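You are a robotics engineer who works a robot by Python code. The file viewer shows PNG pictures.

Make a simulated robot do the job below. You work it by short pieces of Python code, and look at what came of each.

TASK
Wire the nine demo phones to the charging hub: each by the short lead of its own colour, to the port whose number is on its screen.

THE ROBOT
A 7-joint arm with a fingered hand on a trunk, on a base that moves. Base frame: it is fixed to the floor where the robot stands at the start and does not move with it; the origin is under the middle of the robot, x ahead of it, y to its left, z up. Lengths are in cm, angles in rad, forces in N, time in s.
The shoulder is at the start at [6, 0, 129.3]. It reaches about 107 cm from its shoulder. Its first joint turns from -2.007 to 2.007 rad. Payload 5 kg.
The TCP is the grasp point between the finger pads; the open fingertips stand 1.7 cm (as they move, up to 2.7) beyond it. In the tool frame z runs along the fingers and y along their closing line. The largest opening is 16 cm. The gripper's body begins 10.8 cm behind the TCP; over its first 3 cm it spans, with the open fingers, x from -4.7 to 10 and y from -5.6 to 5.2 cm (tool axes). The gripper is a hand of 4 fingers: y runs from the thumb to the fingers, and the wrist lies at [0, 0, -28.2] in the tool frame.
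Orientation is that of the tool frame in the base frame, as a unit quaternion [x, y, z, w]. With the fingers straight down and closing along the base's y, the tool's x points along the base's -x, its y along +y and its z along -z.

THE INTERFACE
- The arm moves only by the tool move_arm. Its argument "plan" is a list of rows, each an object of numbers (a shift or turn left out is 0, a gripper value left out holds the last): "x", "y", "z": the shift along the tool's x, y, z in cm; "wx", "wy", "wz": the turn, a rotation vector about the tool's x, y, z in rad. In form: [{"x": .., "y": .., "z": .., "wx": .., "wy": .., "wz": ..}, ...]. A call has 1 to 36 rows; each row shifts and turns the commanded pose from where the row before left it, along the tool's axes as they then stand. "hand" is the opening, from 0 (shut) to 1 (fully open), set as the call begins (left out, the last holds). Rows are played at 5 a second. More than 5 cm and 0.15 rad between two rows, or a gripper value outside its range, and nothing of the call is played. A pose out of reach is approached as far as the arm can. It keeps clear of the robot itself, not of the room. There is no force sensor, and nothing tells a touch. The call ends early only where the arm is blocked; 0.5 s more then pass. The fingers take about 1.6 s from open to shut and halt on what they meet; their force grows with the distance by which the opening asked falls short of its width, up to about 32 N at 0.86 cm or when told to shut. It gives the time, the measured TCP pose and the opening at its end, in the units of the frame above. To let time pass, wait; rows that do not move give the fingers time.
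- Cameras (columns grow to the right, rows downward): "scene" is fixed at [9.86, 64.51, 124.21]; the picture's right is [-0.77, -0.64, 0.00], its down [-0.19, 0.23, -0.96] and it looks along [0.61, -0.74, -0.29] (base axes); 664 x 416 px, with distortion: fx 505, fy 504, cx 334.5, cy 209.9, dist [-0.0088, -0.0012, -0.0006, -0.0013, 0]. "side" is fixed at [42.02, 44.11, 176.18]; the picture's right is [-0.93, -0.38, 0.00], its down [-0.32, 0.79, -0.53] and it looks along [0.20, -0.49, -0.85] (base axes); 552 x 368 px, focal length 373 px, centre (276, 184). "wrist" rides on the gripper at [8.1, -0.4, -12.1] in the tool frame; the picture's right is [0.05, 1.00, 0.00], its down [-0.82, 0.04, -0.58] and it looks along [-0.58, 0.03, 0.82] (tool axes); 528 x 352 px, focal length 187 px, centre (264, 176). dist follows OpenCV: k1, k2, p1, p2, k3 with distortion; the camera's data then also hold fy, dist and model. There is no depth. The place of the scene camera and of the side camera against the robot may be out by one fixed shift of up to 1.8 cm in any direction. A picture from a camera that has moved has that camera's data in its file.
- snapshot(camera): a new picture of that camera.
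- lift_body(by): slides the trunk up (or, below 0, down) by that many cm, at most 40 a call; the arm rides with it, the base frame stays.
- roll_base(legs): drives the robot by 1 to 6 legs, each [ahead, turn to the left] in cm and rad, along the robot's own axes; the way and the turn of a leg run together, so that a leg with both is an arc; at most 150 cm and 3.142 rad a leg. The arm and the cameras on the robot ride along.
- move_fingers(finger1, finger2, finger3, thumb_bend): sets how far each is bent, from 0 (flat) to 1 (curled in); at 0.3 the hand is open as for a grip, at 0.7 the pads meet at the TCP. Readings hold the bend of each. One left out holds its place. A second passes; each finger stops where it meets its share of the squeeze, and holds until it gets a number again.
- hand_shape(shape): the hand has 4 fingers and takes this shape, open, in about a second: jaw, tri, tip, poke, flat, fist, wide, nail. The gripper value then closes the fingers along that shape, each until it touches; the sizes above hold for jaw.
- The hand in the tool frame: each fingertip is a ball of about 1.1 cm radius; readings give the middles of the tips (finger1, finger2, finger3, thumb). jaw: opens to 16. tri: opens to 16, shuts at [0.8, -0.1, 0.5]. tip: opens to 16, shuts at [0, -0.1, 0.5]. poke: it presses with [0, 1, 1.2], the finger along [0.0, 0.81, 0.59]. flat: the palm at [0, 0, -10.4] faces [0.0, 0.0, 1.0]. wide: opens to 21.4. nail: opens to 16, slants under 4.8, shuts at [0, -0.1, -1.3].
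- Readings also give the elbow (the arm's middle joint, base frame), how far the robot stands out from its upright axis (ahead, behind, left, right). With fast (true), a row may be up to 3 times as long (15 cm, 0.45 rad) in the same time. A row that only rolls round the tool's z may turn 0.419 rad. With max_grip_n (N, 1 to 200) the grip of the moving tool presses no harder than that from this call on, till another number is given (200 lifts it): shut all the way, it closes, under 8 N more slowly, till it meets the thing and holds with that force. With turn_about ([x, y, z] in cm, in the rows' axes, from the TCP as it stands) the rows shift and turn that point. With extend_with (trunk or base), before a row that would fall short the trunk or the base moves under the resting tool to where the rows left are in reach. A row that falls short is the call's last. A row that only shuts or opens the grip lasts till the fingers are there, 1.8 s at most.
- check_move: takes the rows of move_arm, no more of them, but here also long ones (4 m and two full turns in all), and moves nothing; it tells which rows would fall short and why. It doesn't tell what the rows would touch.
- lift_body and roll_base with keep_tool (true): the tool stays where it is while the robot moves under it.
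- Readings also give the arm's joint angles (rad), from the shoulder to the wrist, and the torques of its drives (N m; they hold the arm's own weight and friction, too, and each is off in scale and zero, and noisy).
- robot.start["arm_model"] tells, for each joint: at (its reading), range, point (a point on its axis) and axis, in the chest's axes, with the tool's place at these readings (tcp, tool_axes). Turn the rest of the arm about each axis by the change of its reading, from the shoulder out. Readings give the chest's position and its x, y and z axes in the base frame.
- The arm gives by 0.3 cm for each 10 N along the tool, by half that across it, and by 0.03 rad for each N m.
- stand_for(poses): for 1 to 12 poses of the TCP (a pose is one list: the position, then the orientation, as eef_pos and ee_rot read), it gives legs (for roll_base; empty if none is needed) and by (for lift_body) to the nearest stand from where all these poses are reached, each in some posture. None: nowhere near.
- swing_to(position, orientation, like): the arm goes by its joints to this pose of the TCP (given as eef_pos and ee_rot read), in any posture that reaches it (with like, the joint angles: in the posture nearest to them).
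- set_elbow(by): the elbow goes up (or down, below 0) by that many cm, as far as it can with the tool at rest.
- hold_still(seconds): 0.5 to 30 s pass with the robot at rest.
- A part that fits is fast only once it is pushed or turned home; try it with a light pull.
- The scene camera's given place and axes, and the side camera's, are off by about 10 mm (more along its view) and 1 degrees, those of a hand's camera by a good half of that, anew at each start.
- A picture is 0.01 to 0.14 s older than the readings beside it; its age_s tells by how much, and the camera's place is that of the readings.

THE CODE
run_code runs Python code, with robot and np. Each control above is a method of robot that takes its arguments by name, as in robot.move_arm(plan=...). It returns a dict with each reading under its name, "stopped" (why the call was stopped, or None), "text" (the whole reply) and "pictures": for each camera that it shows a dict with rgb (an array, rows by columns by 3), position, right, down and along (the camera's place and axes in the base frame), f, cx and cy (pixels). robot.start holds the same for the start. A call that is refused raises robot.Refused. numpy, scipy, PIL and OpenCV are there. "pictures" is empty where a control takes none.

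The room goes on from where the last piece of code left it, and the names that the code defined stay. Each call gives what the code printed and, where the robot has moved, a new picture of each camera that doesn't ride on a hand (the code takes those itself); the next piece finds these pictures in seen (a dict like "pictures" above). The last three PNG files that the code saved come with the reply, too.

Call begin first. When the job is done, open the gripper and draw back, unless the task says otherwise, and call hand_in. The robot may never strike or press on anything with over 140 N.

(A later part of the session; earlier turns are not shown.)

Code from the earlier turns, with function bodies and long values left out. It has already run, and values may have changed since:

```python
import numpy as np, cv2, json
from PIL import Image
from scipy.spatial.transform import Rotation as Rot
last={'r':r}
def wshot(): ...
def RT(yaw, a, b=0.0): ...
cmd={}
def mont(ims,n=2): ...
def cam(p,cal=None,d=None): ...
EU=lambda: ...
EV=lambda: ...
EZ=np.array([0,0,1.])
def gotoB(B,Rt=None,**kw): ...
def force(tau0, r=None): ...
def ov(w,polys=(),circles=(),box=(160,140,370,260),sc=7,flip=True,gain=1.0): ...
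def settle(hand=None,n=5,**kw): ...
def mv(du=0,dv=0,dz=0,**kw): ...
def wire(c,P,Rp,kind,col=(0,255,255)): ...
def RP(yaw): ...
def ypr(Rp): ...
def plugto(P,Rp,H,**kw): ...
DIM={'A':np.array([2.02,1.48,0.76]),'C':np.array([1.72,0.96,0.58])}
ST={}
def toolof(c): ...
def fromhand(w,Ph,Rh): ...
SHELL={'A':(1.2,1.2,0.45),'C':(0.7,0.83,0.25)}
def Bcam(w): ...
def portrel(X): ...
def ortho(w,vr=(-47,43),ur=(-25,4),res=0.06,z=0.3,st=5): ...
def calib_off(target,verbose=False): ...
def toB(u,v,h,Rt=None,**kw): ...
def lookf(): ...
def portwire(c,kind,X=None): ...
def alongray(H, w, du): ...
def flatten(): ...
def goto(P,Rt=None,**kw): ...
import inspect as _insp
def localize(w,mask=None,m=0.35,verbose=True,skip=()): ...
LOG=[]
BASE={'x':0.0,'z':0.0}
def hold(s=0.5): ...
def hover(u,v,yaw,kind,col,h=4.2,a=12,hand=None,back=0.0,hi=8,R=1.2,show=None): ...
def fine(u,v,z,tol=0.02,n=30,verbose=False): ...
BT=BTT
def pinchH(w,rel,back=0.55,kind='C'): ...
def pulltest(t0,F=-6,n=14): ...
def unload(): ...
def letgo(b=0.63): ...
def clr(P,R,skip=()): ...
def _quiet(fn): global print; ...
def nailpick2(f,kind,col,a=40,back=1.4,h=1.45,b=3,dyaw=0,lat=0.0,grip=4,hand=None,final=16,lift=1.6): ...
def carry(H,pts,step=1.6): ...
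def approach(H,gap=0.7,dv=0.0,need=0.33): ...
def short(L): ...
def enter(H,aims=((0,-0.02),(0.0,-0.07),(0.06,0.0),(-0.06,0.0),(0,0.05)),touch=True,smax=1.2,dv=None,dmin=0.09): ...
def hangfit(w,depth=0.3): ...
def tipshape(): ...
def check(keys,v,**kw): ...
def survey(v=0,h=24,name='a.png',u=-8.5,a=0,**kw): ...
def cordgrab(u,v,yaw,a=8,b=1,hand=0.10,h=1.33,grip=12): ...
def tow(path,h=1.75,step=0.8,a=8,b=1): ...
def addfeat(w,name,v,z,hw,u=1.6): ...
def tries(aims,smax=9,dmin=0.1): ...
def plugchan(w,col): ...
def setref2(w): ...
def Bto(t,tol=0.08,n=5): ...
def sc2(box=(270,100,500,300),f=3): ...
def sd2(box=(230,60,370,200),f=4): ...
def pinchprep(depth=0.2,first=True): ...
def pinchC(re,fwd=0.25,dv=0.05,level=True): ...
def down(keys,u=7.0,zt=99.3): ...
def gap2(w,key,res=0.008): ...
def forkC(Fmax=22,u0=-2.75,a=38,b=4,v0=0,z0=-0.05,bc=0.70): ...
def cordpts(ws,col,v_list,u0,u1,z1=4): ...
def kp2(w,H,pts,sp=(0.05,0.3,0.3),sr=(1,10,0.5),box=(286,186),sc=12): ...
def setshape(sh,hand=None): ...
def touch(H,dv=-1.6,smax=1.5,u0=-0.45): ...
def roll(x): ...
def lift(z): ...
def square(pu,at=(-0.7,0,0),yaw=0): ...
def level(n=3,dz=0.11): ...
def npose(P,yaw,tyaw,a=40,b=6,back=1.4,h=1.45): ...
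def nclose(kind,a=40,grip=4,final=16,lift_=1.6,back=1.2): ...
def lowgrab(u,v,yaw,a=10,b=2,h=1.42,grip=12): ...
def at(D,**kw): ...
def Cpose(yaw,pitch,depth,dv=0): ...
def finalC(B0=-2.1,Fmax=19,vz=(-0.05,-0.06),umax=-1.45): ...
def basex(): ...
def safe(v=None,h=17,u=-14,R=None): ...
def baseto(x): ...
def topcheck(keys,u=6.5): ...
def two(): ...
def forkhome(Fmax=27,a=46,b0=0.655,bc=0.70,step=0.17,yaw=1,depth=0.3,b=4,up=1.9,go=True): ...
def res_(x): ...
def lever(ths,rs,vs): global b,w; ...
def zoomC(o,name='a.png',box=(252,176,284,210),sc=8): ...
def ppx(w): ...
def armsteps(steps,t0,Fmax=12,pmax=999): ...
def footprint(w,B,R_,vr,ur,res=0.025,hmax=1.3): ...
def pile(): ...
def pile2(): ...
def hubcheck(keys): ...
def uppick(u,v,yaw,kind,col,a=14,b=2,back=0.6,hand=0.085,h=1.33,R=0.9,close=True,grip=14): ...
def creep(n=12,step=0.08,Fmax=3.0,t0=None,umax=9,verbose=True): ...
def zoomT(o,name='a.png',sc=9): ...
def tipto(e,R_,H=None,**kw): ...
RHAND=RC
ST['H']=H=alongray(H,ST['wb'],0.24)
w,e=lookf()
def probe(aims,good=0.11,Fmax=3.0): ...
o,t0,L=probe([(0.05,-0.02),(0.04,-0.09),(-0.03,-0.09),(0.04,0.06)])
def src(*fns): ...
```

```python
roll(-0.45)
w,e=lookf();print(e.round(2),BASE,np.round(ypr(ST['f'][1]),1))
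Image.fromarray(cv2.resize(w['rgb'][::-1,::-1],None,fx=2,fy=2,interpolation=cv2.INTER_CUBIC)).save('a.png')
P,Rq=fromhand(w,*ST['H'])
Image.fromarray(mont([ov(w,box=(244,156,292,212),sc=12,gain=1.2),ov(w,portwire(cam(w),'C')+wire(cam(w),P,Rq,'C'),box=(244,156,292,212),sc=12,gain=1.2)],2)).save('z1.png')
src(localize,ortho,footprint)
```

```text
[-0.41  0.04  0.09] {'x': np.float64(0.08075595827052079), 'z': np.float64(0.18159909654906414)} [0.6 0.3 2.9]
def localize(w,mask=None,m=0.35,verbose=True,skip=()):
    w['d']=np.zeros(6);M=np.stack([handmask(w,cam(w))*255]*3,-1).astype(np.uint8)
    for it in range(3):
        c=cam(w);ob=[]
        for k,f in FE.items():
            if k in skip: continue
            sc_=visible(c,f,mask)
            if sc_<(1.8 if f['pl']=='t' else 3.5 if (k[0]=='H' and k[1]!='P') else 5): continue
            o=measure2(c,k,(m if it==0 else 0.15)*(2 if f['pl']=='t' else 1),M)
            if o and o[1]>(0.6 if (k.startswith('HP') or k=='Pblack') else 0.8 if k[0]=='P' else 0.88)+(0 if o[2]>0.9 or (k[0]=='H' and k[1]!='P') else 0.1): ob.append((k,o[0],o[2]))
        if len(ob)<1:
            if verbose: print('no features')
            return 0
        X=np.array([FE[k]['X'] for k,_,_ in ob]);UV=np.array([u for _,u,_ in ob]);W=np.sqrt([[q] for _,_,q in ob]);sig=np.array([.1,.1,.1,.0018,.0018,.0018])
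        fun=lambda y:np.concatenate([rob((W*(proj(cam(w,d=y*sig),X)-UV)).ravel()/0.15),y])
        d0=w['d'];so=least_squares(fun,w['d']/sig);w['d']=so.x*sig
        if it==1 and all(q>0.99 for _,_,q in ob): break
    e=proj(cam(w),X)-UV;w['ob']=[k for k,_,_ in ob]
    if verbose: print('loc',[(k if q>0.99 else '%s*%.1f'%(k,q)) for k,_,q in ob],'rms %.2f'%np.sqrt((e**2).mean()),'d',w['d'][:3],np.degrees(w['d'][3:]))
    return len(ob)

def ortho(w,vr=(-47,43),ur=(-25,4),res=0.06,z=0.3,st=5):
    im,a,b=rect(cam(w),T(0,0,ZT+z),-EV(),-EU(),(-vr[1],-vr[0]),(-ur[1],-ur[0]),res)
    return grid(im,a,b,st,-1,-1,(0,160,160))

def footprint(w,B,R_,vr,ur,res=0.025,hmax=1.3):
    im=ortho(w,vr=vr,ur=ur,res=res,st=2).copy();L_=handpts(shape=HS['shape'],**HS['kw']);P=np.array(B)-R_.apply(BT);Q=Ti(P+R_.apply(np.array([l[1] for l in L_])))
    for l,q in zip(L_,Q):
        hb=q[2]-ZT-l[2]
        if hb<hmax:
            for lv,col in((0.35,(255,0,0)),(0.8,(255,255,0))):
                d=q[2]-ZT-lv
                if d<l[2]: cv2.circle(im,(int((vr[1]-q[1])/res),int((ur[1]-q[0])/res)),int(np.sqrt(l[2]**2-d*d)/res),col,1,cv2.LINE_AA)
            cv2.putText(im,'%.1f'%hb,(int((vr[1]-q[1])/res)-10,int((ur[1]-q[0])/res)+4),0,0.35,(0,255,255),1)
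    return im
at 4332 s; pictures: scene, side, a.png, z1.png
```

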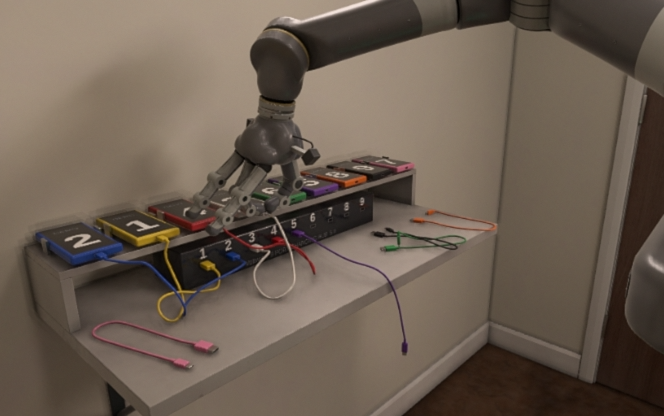

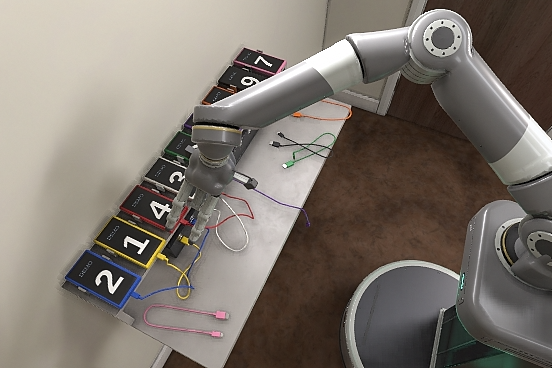

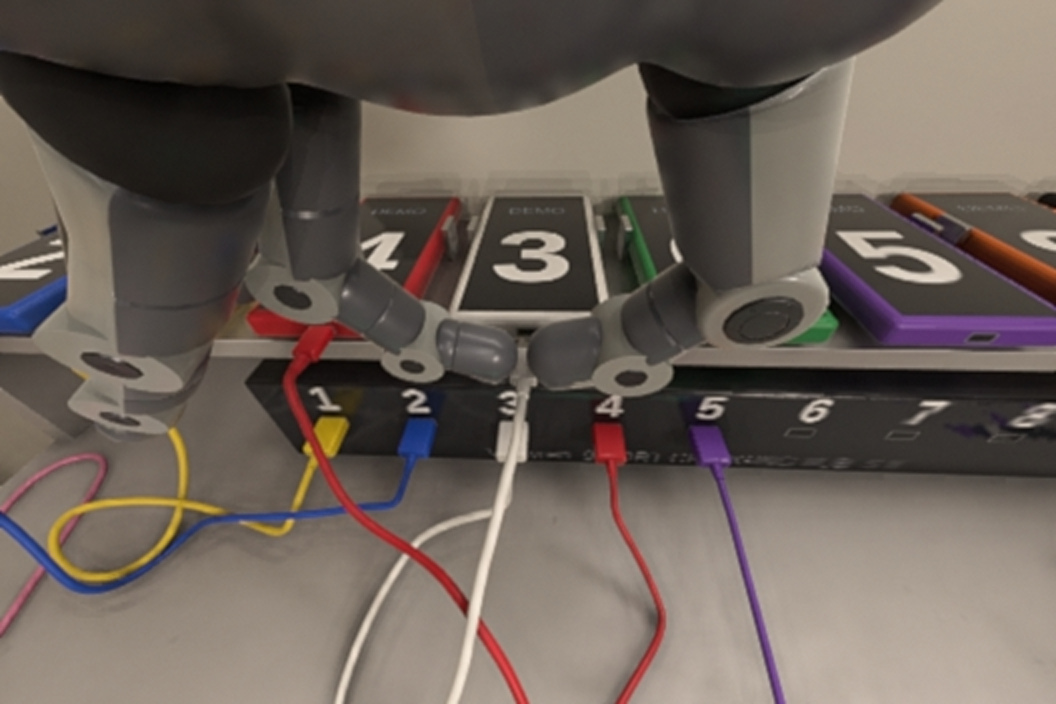

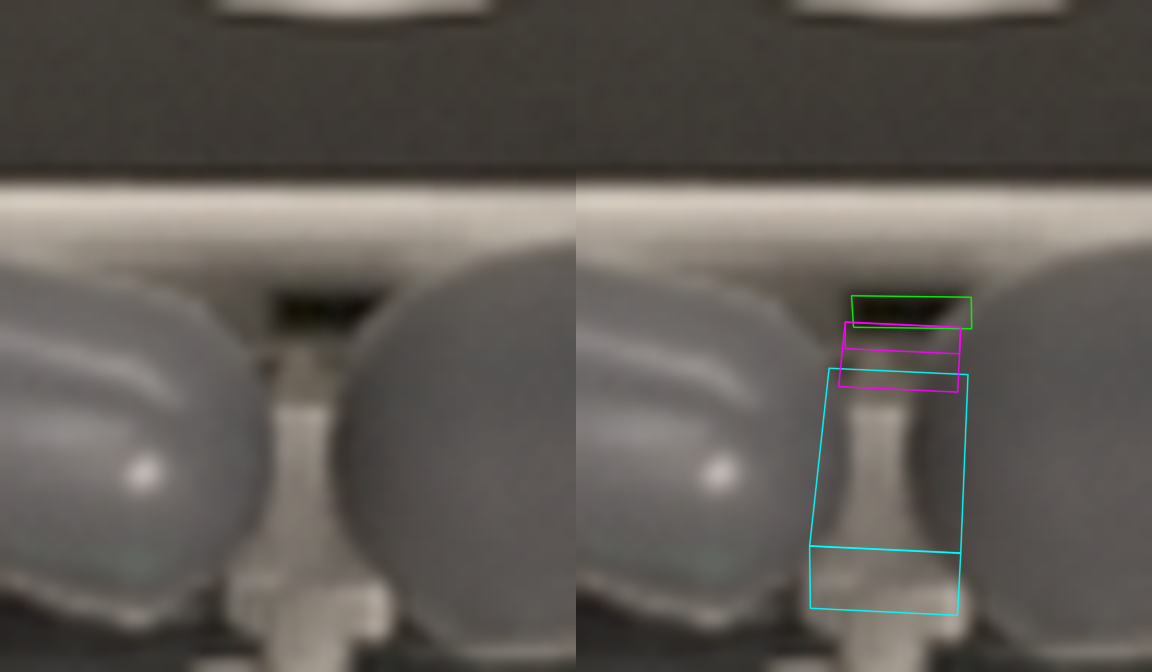

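```python
mv(-1.5,0,0,check=False,step=0.7);toB(-5,4.6,11.6,step=1.2,pad=1);hold();w=wshot();localize(w,skip=ST['skip']);ST['wb']=w
P,Rq=fromhand(w,*ST['H'])
Image.fromarray(mont([ov(w,box=(246,156,286,216),sc=12,gain=1.2),ov(w,wire(cam(w),P,Rq,'C'),box=(246,156,286,216),sc=12,gain=1.2)],2)).save('z1.png')
print(last['r']['fingertips'],basex(),ST['H'][0],ST['H'][1].as_euler('xyz',degrees=True),BT)
```

```text
loc ['H1', 'Dwhite', 'Dgreen*0.7', 'H6*0.7', 'HP6', 'Ppurple', 'H7', 'H8'] rms 0.09 d [-0.07 -0.14  0.02] [-0.07  0.06 -0.03]
[[2.96, 12.4, -1.35], [0.01, 1.11, -1.14], [-3.0, 12.31, -1.42], [0.04, -1.5, -1.29]] 0.67 [-0.51 -0.15  0.05] [-178.77  -12.51  179.18] [ 0.   -0.05 -1.3 ]
at 4335 s; pictures: scene, side, z1.png
```

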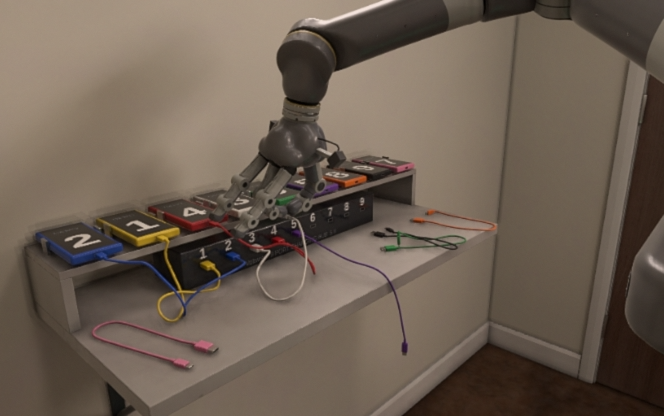

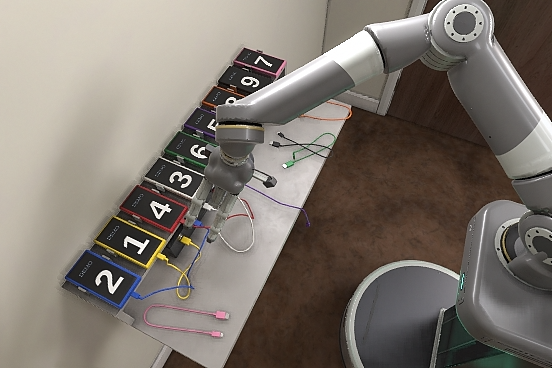

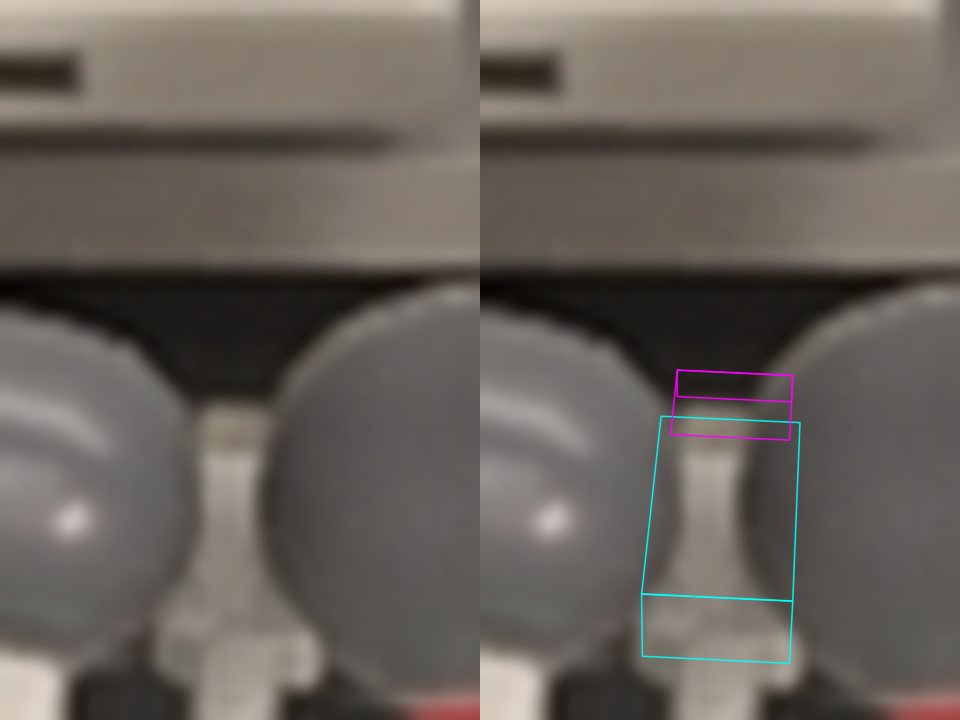

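```python
pts=[((1.56,0,0.125),(None,402)),((0.86,0,0.29),(None,455)),((-0.86,0.48,0.2),(160,None)),((-0.86,-0.48,0.2),(316,None)),((-0.86,0,0.29),(None,628)),((1.3,0.415,0.125),(197,None))]
H0=ST['H'];H=kp2(ST['wb'],H0,pts,sp=(0.1,0.2,0.2),sr=(1,4,1),box=(286,216));ST['H']=H
print(H[0].round(2),H[1].as_euler('xyz',degrees=True).round(1))
tipto((-1.5,-1.3,0.1),RHAND);hold();calib_off(None);tipto((-0.6,-1.3,0.0),RHAND,check=False)
w,e=lookf();print(e.round(2),np.round(ypr(ST['f'][1]),1));p,R=toolof(cam(w));print(clr(p+0.6*EU(),R))
fine(-0.45,-1.3,0,tol=0.08)
o,t0,L=creep(n=12,Fmax=1.8,umax=0.5);zoomT(o[-4:]);roll(-0.6)
```

```text
kp dx [-0.1  -0.02 -0.19] [-0.   0.7 -0.2] res [-0.2   0.32 -0.26  0.24 -0.08  0.02]
[-0.37 -0.16  0.22] [-178.8  -13.2  179.3]
[-0.62 -1.32 -0.02] [-0.  -0.6  2.9]
{'phones/f3': 0.85}
  fine r [-0.52 -1.36  0.02]
   [-0.39 -1.35 0.00|1 0 -0] [-0.30 -1.35 0.01|-1 0 1] [-0.21 -1.34 0.02|1 0 0] [-0.12 -1.34 0.04|-0 -1 1] [-0.09 -1.34 0.04|1 -1 2] [-0.09 -1.34 0.04|3 -1 1]
at 4342 s; pictures: scene, side, a.png
```

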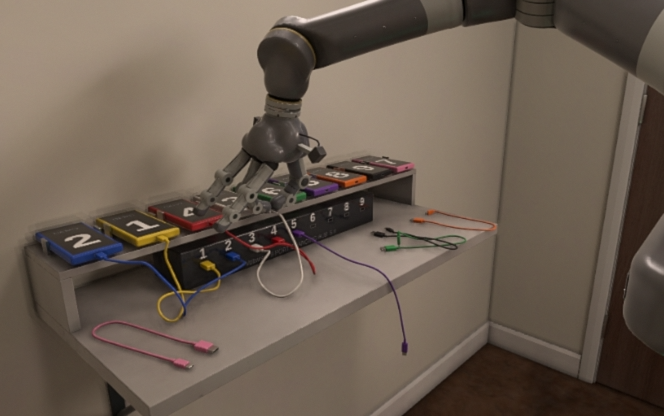

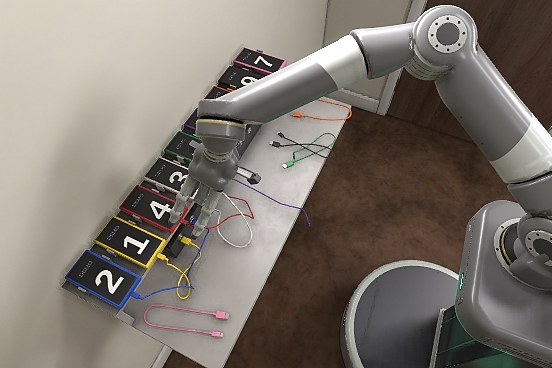

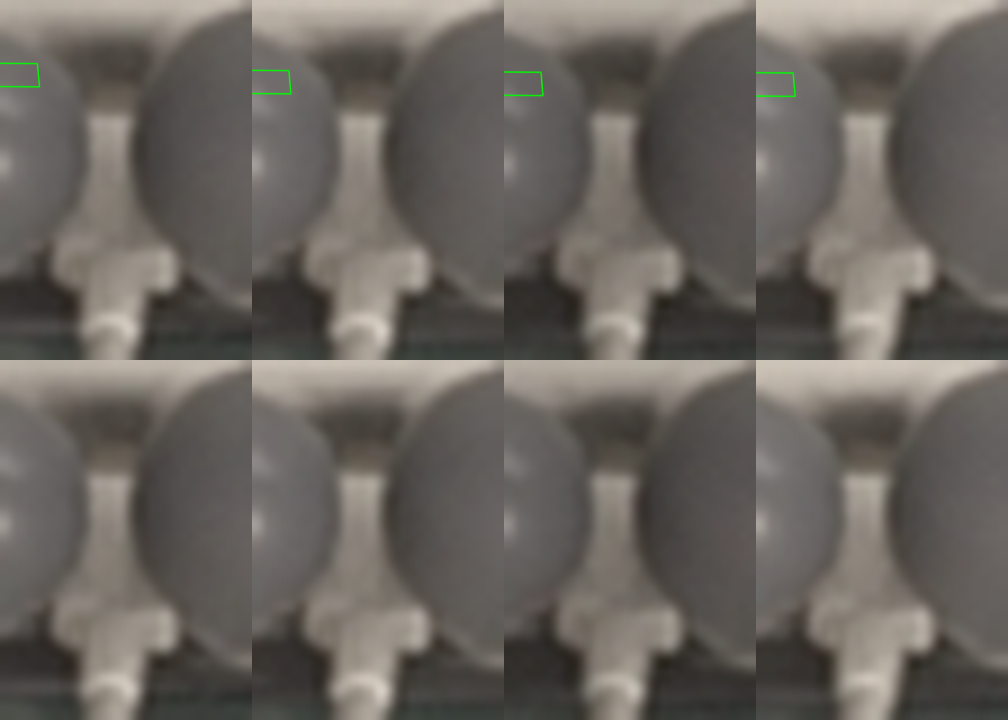

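```python
ST['H']=alongray(ST['H'],ST['w'],0.09)
mv(0,1.3,0.08,check=False,step=0.6);hold()
fine(-0.27,-0.01,-0.01,tol=0.025);w0=ST['w']
o,t0,L=creep(n=10,Fmax=3,umax=0.3);zoomT([w0]+o[-4:],sc=8)
```

```text
fine rm [-0.32 -0.02 -0.03]
   [-0.25 -0.03 -0.01|-0 0 1] [-0.15 -0.01 -0.00|-2 -2 1] [-0.03 -0.00 -0.03|0 0 -1] [-0.00 0.01 -0.02|-0 -1 1] [0.04 0.01 -0.01|2 -1 1] [0.07 0.02 0.00|2 -1 1] [0.07 0.02 0.00|3 -0 1] [0.07 0.02 0.00|2 -0 1]
at 4351 s; pictures: scene, side, a.png
```

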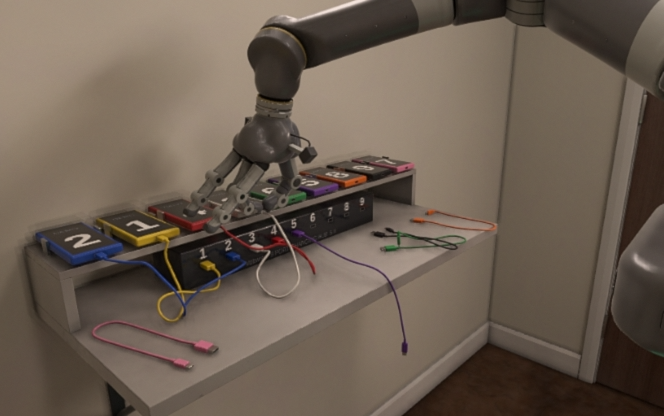

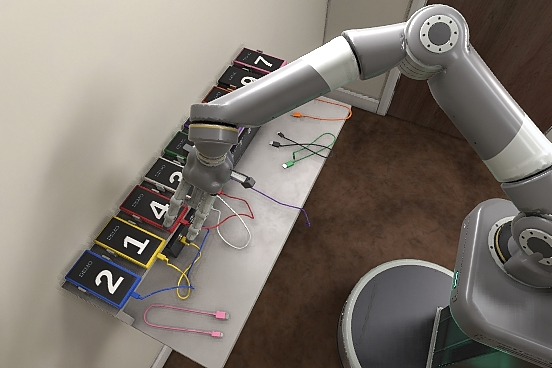

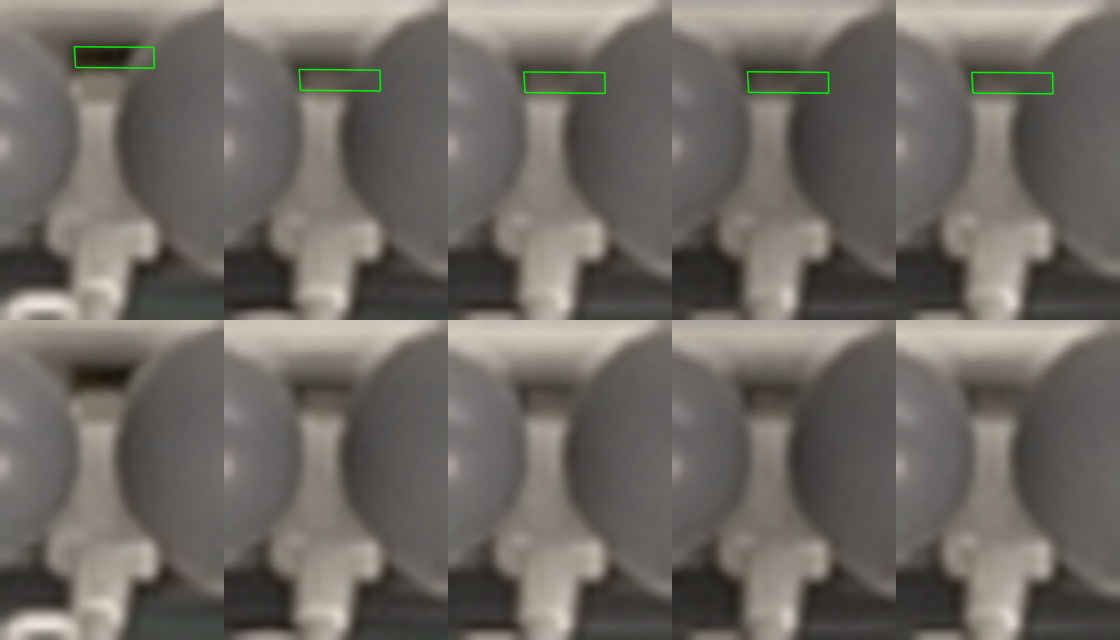

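```python
w0=ST['w'];unload();r=settle(0.0,max_grip_n=26);flatten();w1,e=lookf();print(e.round(2),w1['tips'][1],w1['tips'][3],force(t0).round(1))
o=armsteps([(0.06,0,0)]*4,t0,Fmax=6)
zoomT([w0,w1]+o[-3:],sc=8)
```

```text
idle [2.99, 12.28, -1.34] [-3.0, 12.45, -1.45]
[0.05 0.01 0.05] [ 0.01  1.11 -1.14] [ 0.   -1.51 -1.2 ] [-0.1 -0.2 -0.6]
0.05 0.01 0.05 | px 156 237 | F 3.2 0.6 -2.5 | gap 2.62
0.05 0.01 0.04 | px 156 236 | F 3.4 -0.0 0.6 | gap 2.62
0.06 0.01 0.06 | px 156 238 | F 5.8 -0.2 -0.6 | gap 2.62
0.06 0.01 0.06 | px 156 238 | F 8.2 0.5 -1.3 | gap 2.62
at 4357 s; pictures: scene, side, a.png
```

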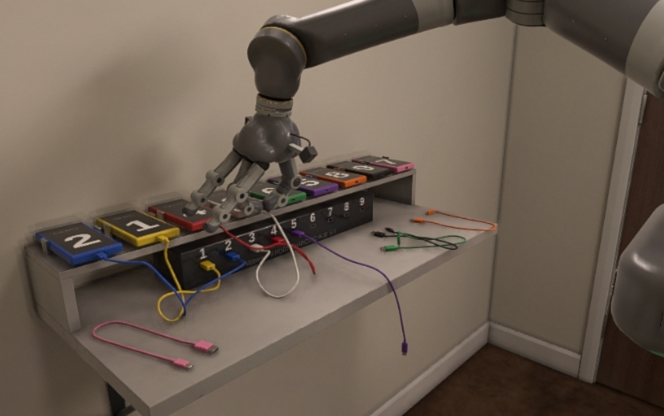

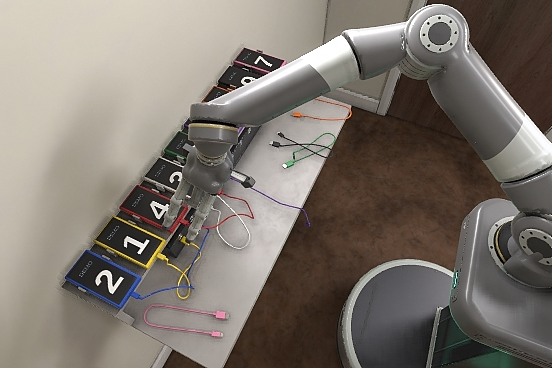

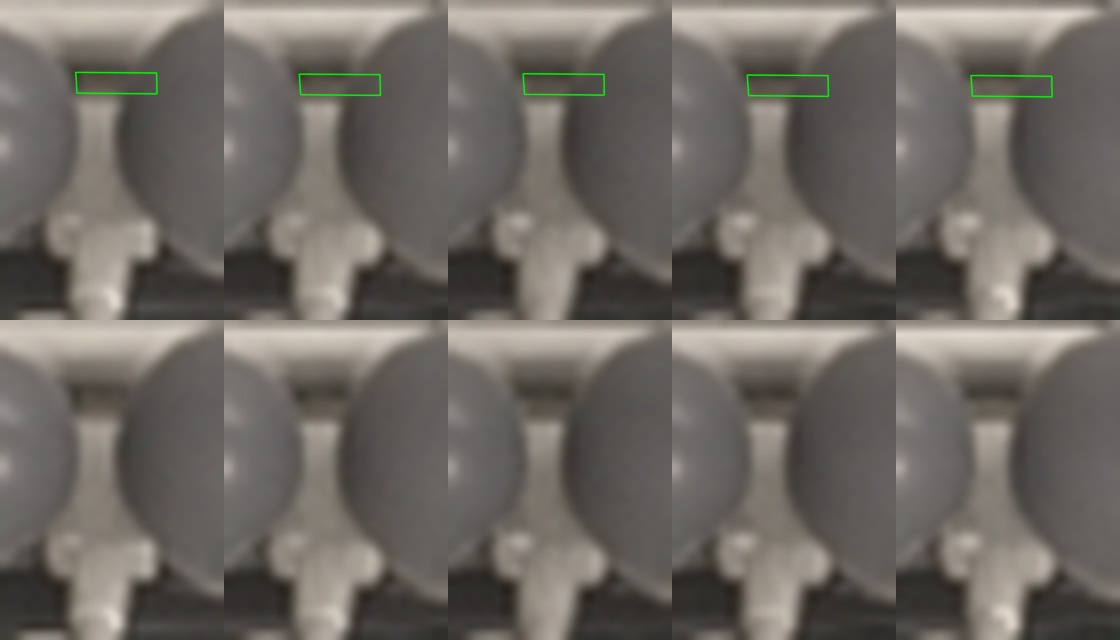

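```python
def abouttip(roll_=0,pitch=0,yaw=0,d=(0,0,0)):
    # turn the commanded pose about the plug tip (deg, table axes), plus a shift
    k=ST['kind'];H=ST['H'];th=H[0]+H[1].apply([DIM[k][0]/2+SHELL[k][0],0,0]);tip=cmd['P']+cmd['R'].apply(th)
    Rd=Rot.from_rotvec(np.radians(roll_*EU()+pitch*EV()+yaw*EZ));Rn=Rd*cmd['R']
    return goto(tip+d[0]*EU()+d[1]*EV()+d[2]*EZ-Rn.apply(th),Rn,check=False)
def rep(t0,o=None):
    w,e=lookf();F=force(t0);p,R=toolof(cam(w));print('%.2f %.2f %.2f | F %.1f %.1f %.1f | ypr'%(*e,*F),np.round(ypr(ST['f'][1]),1),{k:v for k,v in clr(p,R).items() if v<0.6})
    if o is not None: o.append(w)
    return e,F
o=[]
mv(-0.1,0,0,check=False);rep(t0,o)
for i in range(3):
    abouttip(roll_=-0.9);e,F=rep(t0,o)
    if e[0]>0.12: break
zoomT(o,sc=8)
```

```text
0.07 0.02 0.07 | F 5.9 -1.4 0.0 | ypr [-0.  -0.6  2.9] {}
0.08 0.02 0.06 | F 3.2 -0.9 0.6 | ypr [-0.  -0.7  2.2] {}
0.09 0.04 0.04 | F 4.0 -1.2 -0.0 | ypr [-0.1 -0.6  1.7] {}
0.11 0.04 0.03 | F 4.8 -0.6 -0.2 | ypr [-0.2 -0.5  0.6] {'phones/f3': 0.5}
at 4359 s; pictures: scene, side, a.png
```

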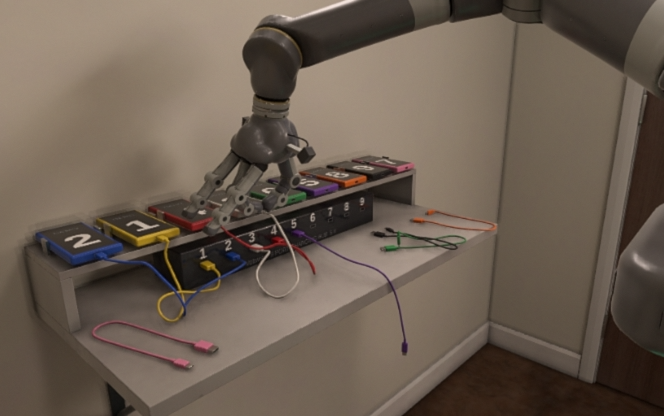

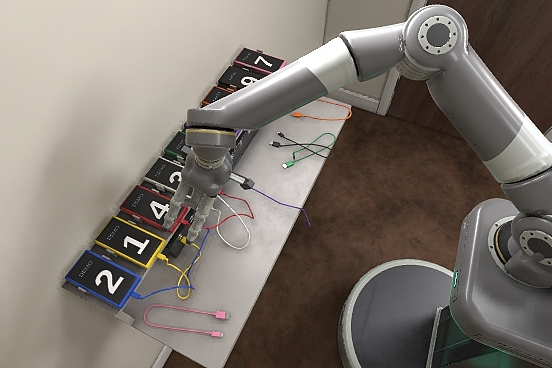

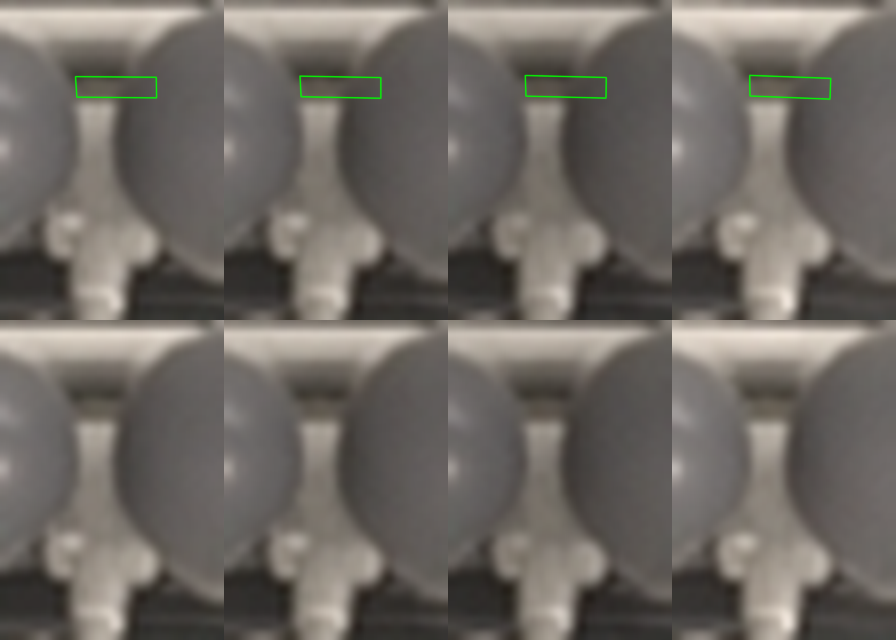

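```python
o=[]
abouttip(roll_=-0.9);e,F=rep(t0,o)
for i in range(6):
    mv(0.07,0,0,check=False);e,F=rep(t0,o)
    if F[0]>10 or e[0]>0.45: break
zoomT(o[-5:],sc=8)
```

```text
0.10 0.02 0.04 | F 4.2 -0.7 -0.9 | ypr [-0.1 -0.5 -0.1] {'phones/f3': 0.36}
0.09 0.01 0.07 | F 5.6 -1.3 -1.3 | ypr [-0.  -0.5 -0.6] {'phones/f3': 0.27}
0.11 0.01 0.07 | F 6.4 -0.3 -0.6 | ypr [-0.  -0.6 -0.7] {'phones/f3': 0.26}
0.12 0.01 0.08 | F 6.3 -0.3 -0.1 | ypr [-0.  -0.6 -0.7] {'phones/f3': 0.27}
0.13 0.01 0.07 | F 8.7 -0.3 -1.1 | ypr [-0.1 -0.6 -0.7] {'phones/f3': 0.27}
0.18 0.01 0.07 | F 8.2 -0.1 0.4 | ypr [-0.  -0.7 -0.7] {'phones/f3': 0.27}
0.22 0.02 0.06 | F 10.9 0.4 -1.5 | ypr [-0.1 -0.7 -0.7] {'phones/f3': 0.25}
at 4361 s; pictures: scene, side, a.png
```

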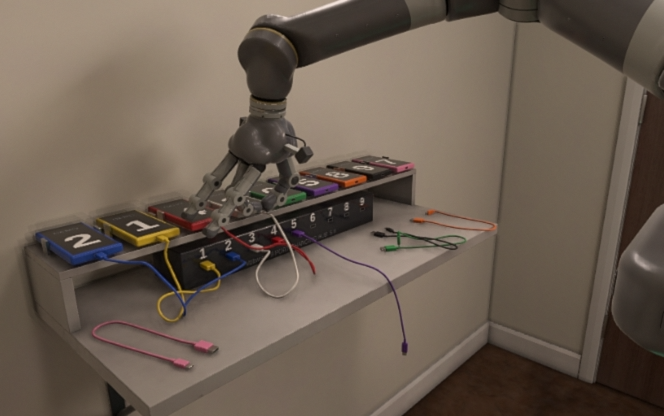

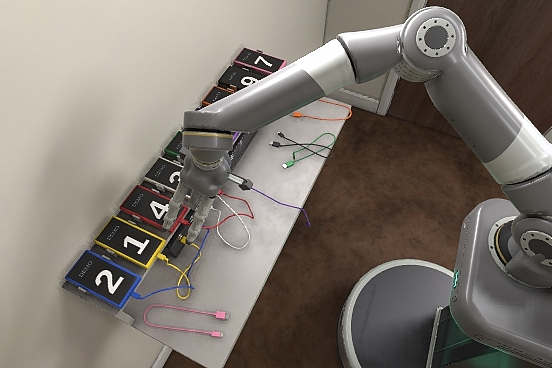

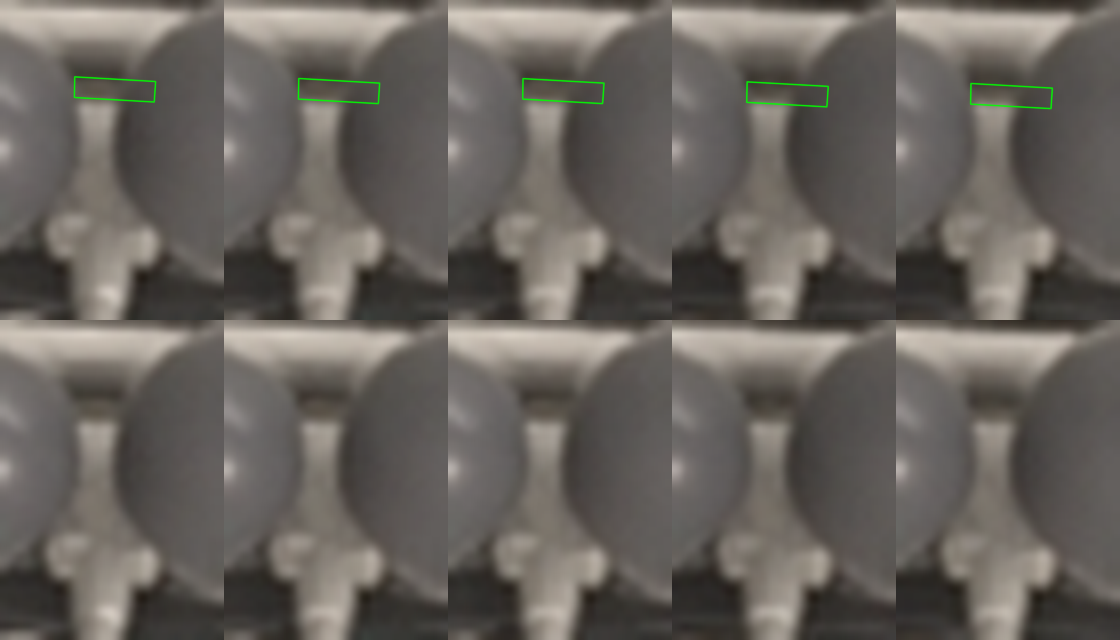

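```python
o=[]
for i in range(12):
    mv(0.08,0,-0.01 if e[2]>0.04 else 0,check=False);e,F=rep(t0,o)
    if F[0]>17 or e[0]>0.85: break
zoomT(o[-9::2],sc=8)
```

```text
0.24 0.02 0.04 | F 12.5 2.0 -2.9 | ypr [-0.1 -0.6 -0.7] {'phones/f3': 0.23}
0.27 0.02 0.06 | F 14.3 1.1 -2.2 | ypr [-0.2 -0.6 -0.7] {'phones/f3': 0.25}
0.56 0.03 0.07 | F 7.4 -0.1 -1.0 | ypr [-0.1 -0.5 -0.7] {'phones/f3': 0.27}
0.79 0.05 0.05 | F 7.6 -0.3 -0.5 | ypr [-0.  -0.6 -0.7] {'phones/f3': 0.24}
0.80 0.06 0.04 | F 8.8 0.1 -1.0 | ypr [-0.  -0.6 -0.7] {'phones/f3': 0.24}
0.80 0.06 0.04 | F 11.8 -0.1 -2.8 | ypr [-0.1 -0.7 -0.7] {'phones/f3': 0.24}
0.81 0.06 0.03 | F 10.0 -0.7 -1.1 | ypr [-0.1 -0.6 -0.7] {'phones/f3': 0.22}
0.81 0.06 0.03 | F 13.6 -0.3 -2.8 | ypr [-0.1 -0.7 -0.7] {'phones/f3': 0.23}
1.08 0.05 -0.01 | F 9.2 -1.3 -1.6 | ypr [-0.  -0.6 -0.6] {'phones/f3': 0.19}
at 4365 s; pictures: scene, side, a.png
```

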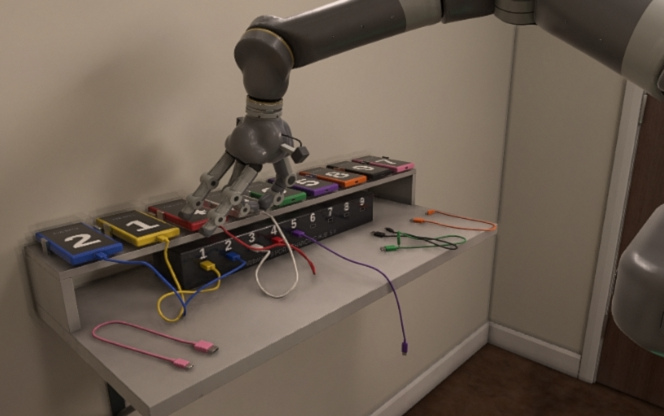

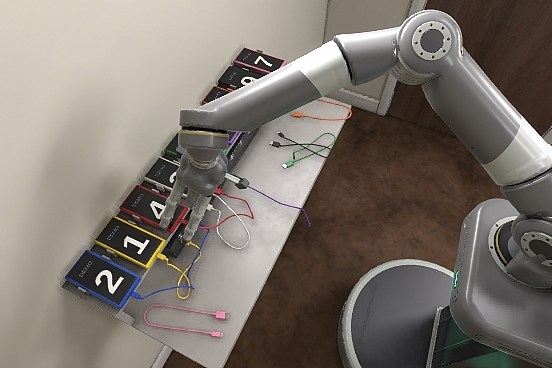

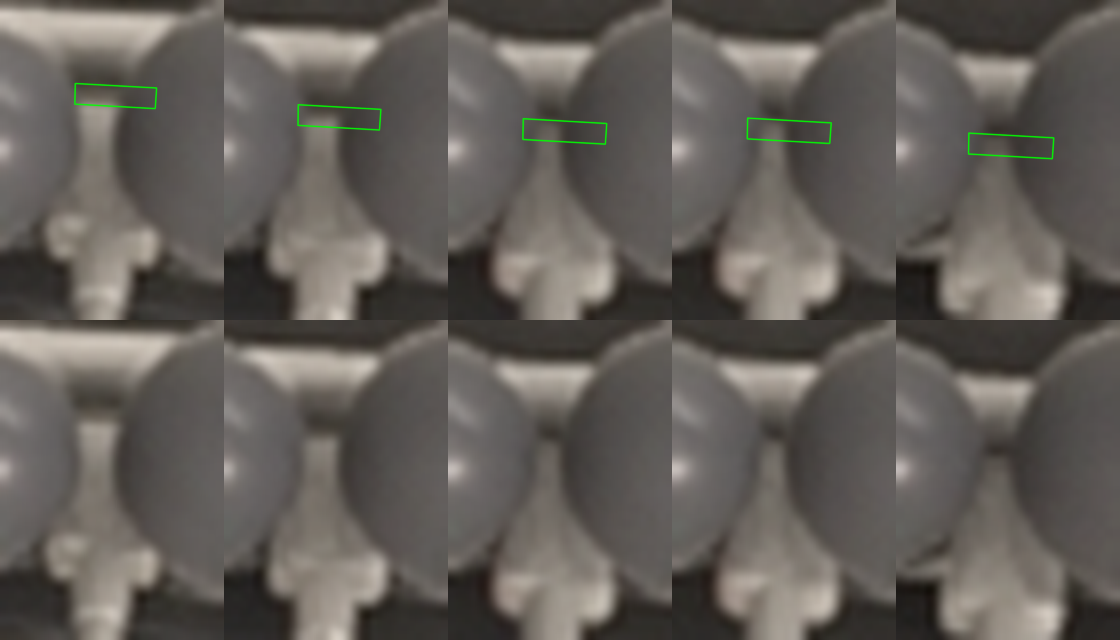

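```python
o=[]
mv(-0.3,0,0,check=False);unload();rep(t0,o);print(portrel(Bcam(o[-1])).round(2))
settle(0.085,max_grip_n=32);flatten();rep(t0,o);print(portrel(Bcam(o[-1])).round(2),o[-1]['tips'][[1,3]])
abouttip(roll_=4.0);rep(t0,o);b=portrel(Bcam(o[-1]));print(b.round(2))
Bto(np.array([-3.2,0.0,1.45]),tol=0.1,n=2);rep(t0,o)
Image.fromarray(mont([ov(x,portwire(cam(x),'C'),box=(246,150,288,210),sc=7,gain=1.2) for x in o],4)).save('a.png')
```

```text
1.25 0.05 -0.04 | F -1.8 -2.0 1.4 | ypr [-0.  -0.4 -0.7] {'phones/f3': 0.16}
[-1.07  0.06  1.32]
  idle [2.96, 12.51, -1.53] [-2.99, 12.54, -1.66]
1.25 0.05 -0.06 | F -0.5 -1.5 1.7 | ypr [ 0.  -0.5 -0.6] {'phones/thumb': 0.18}
[-1.09  0.22  1.42] [[ 0.04  1.71 -1.2 ]
 [-0.02 -1.98 -1.38]]
1.17 0.00 -0.03 | F -2.0 -0.7 1.8 | ypr [-0.  -0.7  3.4] {'phones/thumb': 0.2}
[-1.17  0.08  1.46]
  B [-3.17 -0.05  1.35] ['H1', 'H2', 'Dred', 'H4', 'Dwhite', 'H5', 'H6', 'HP6', 'Ppurple', 'Dpurple', 'H7']
-0.84 -0.12 -0.14 | F 0.9 0.2 -2.0 | ypr [-0.1 -0.6  3.4] {}
at 4373 s; pictures: scene, side, a.png
```

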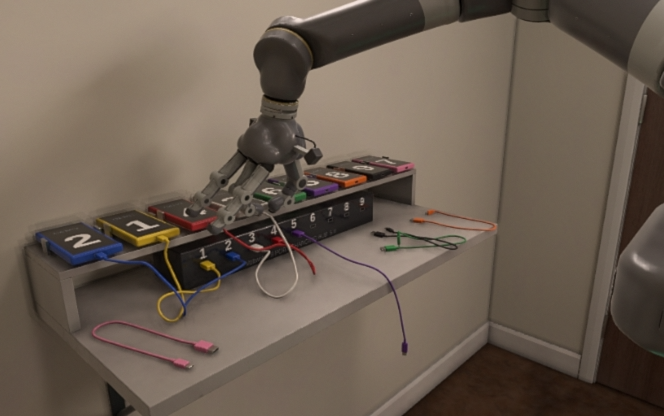

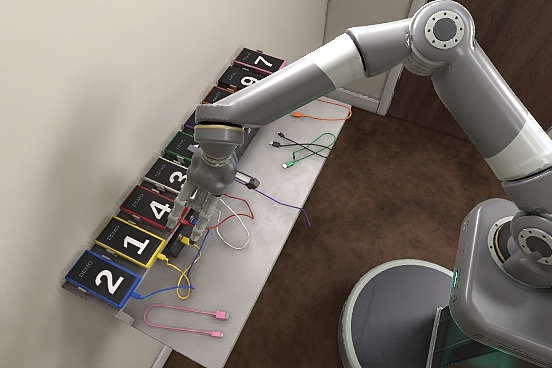

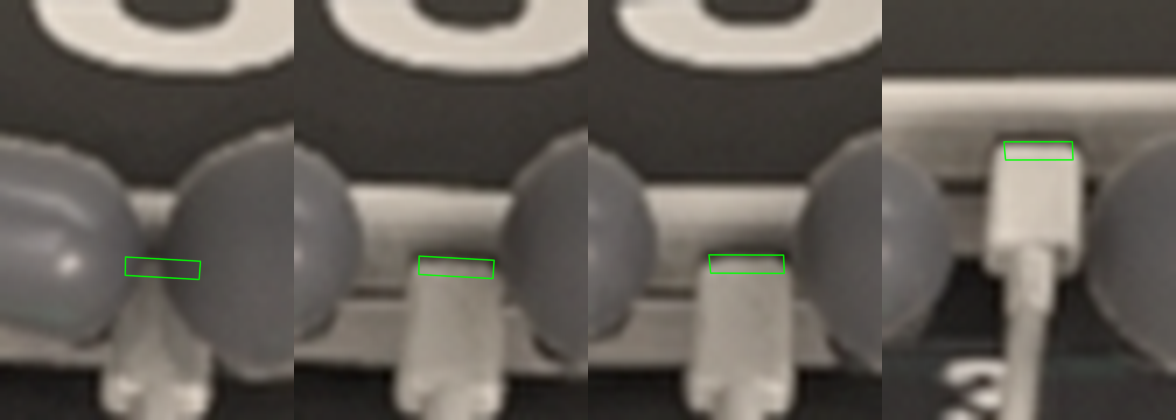

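```python
o=[]
w=Bto(np.array([-3.2,-0.03,1.0]),tol=0.06,n=3);o.append(w)
p,R=toolof(cam(w));print(clr(p,R),clr(p+0.9*EU(),R))
r=settle(0.0,max_grip_n=5,n=8);w=wshot();localize(w,skip=ST['skip'],verbose=False);o.append(w);print(portrel(Bcam(w)).round(2),w['tips'][[1,3]])
r=settle(0.0,max_grip_n=24);flatten();w=wshot();localize(w,skip=ST['skip'],verbose=False);o.append(w);print(portrel(Bcam(w)).round(2),w['tips'][[1,3]])
Image.fromarray(mont([ov(x,portwire(cam(x),'C'),box=(246,150,288,210),sc=8,gain=1.2) for x in o],3)).save('a.png')
```

```text
B [-3.2  -0.09  0.96] ['H1', 'H2', 'Dred', 'H4', 'Dwhite', 'H5', 'H6', 'HP6', 'Ppurple', 'Dpurple', 'H7']
{'phones/f3': 0.78} {'phones/f3': 0.77}
[-3.22 -0.01  1.14] [[ 0.03  0.82 -1.25]
 [-0.04 -1.19 -1.47]]
  idle [2.95, 12.59, -1.69] [-2.98, 12.45, -1.47]
[-3.21 -0.1   0.93] [[ 0.    0.74 -1.25]
 [-0.01 -1.06 -1.39]]
at 4382 s; pictures: scene, side, a.png
```

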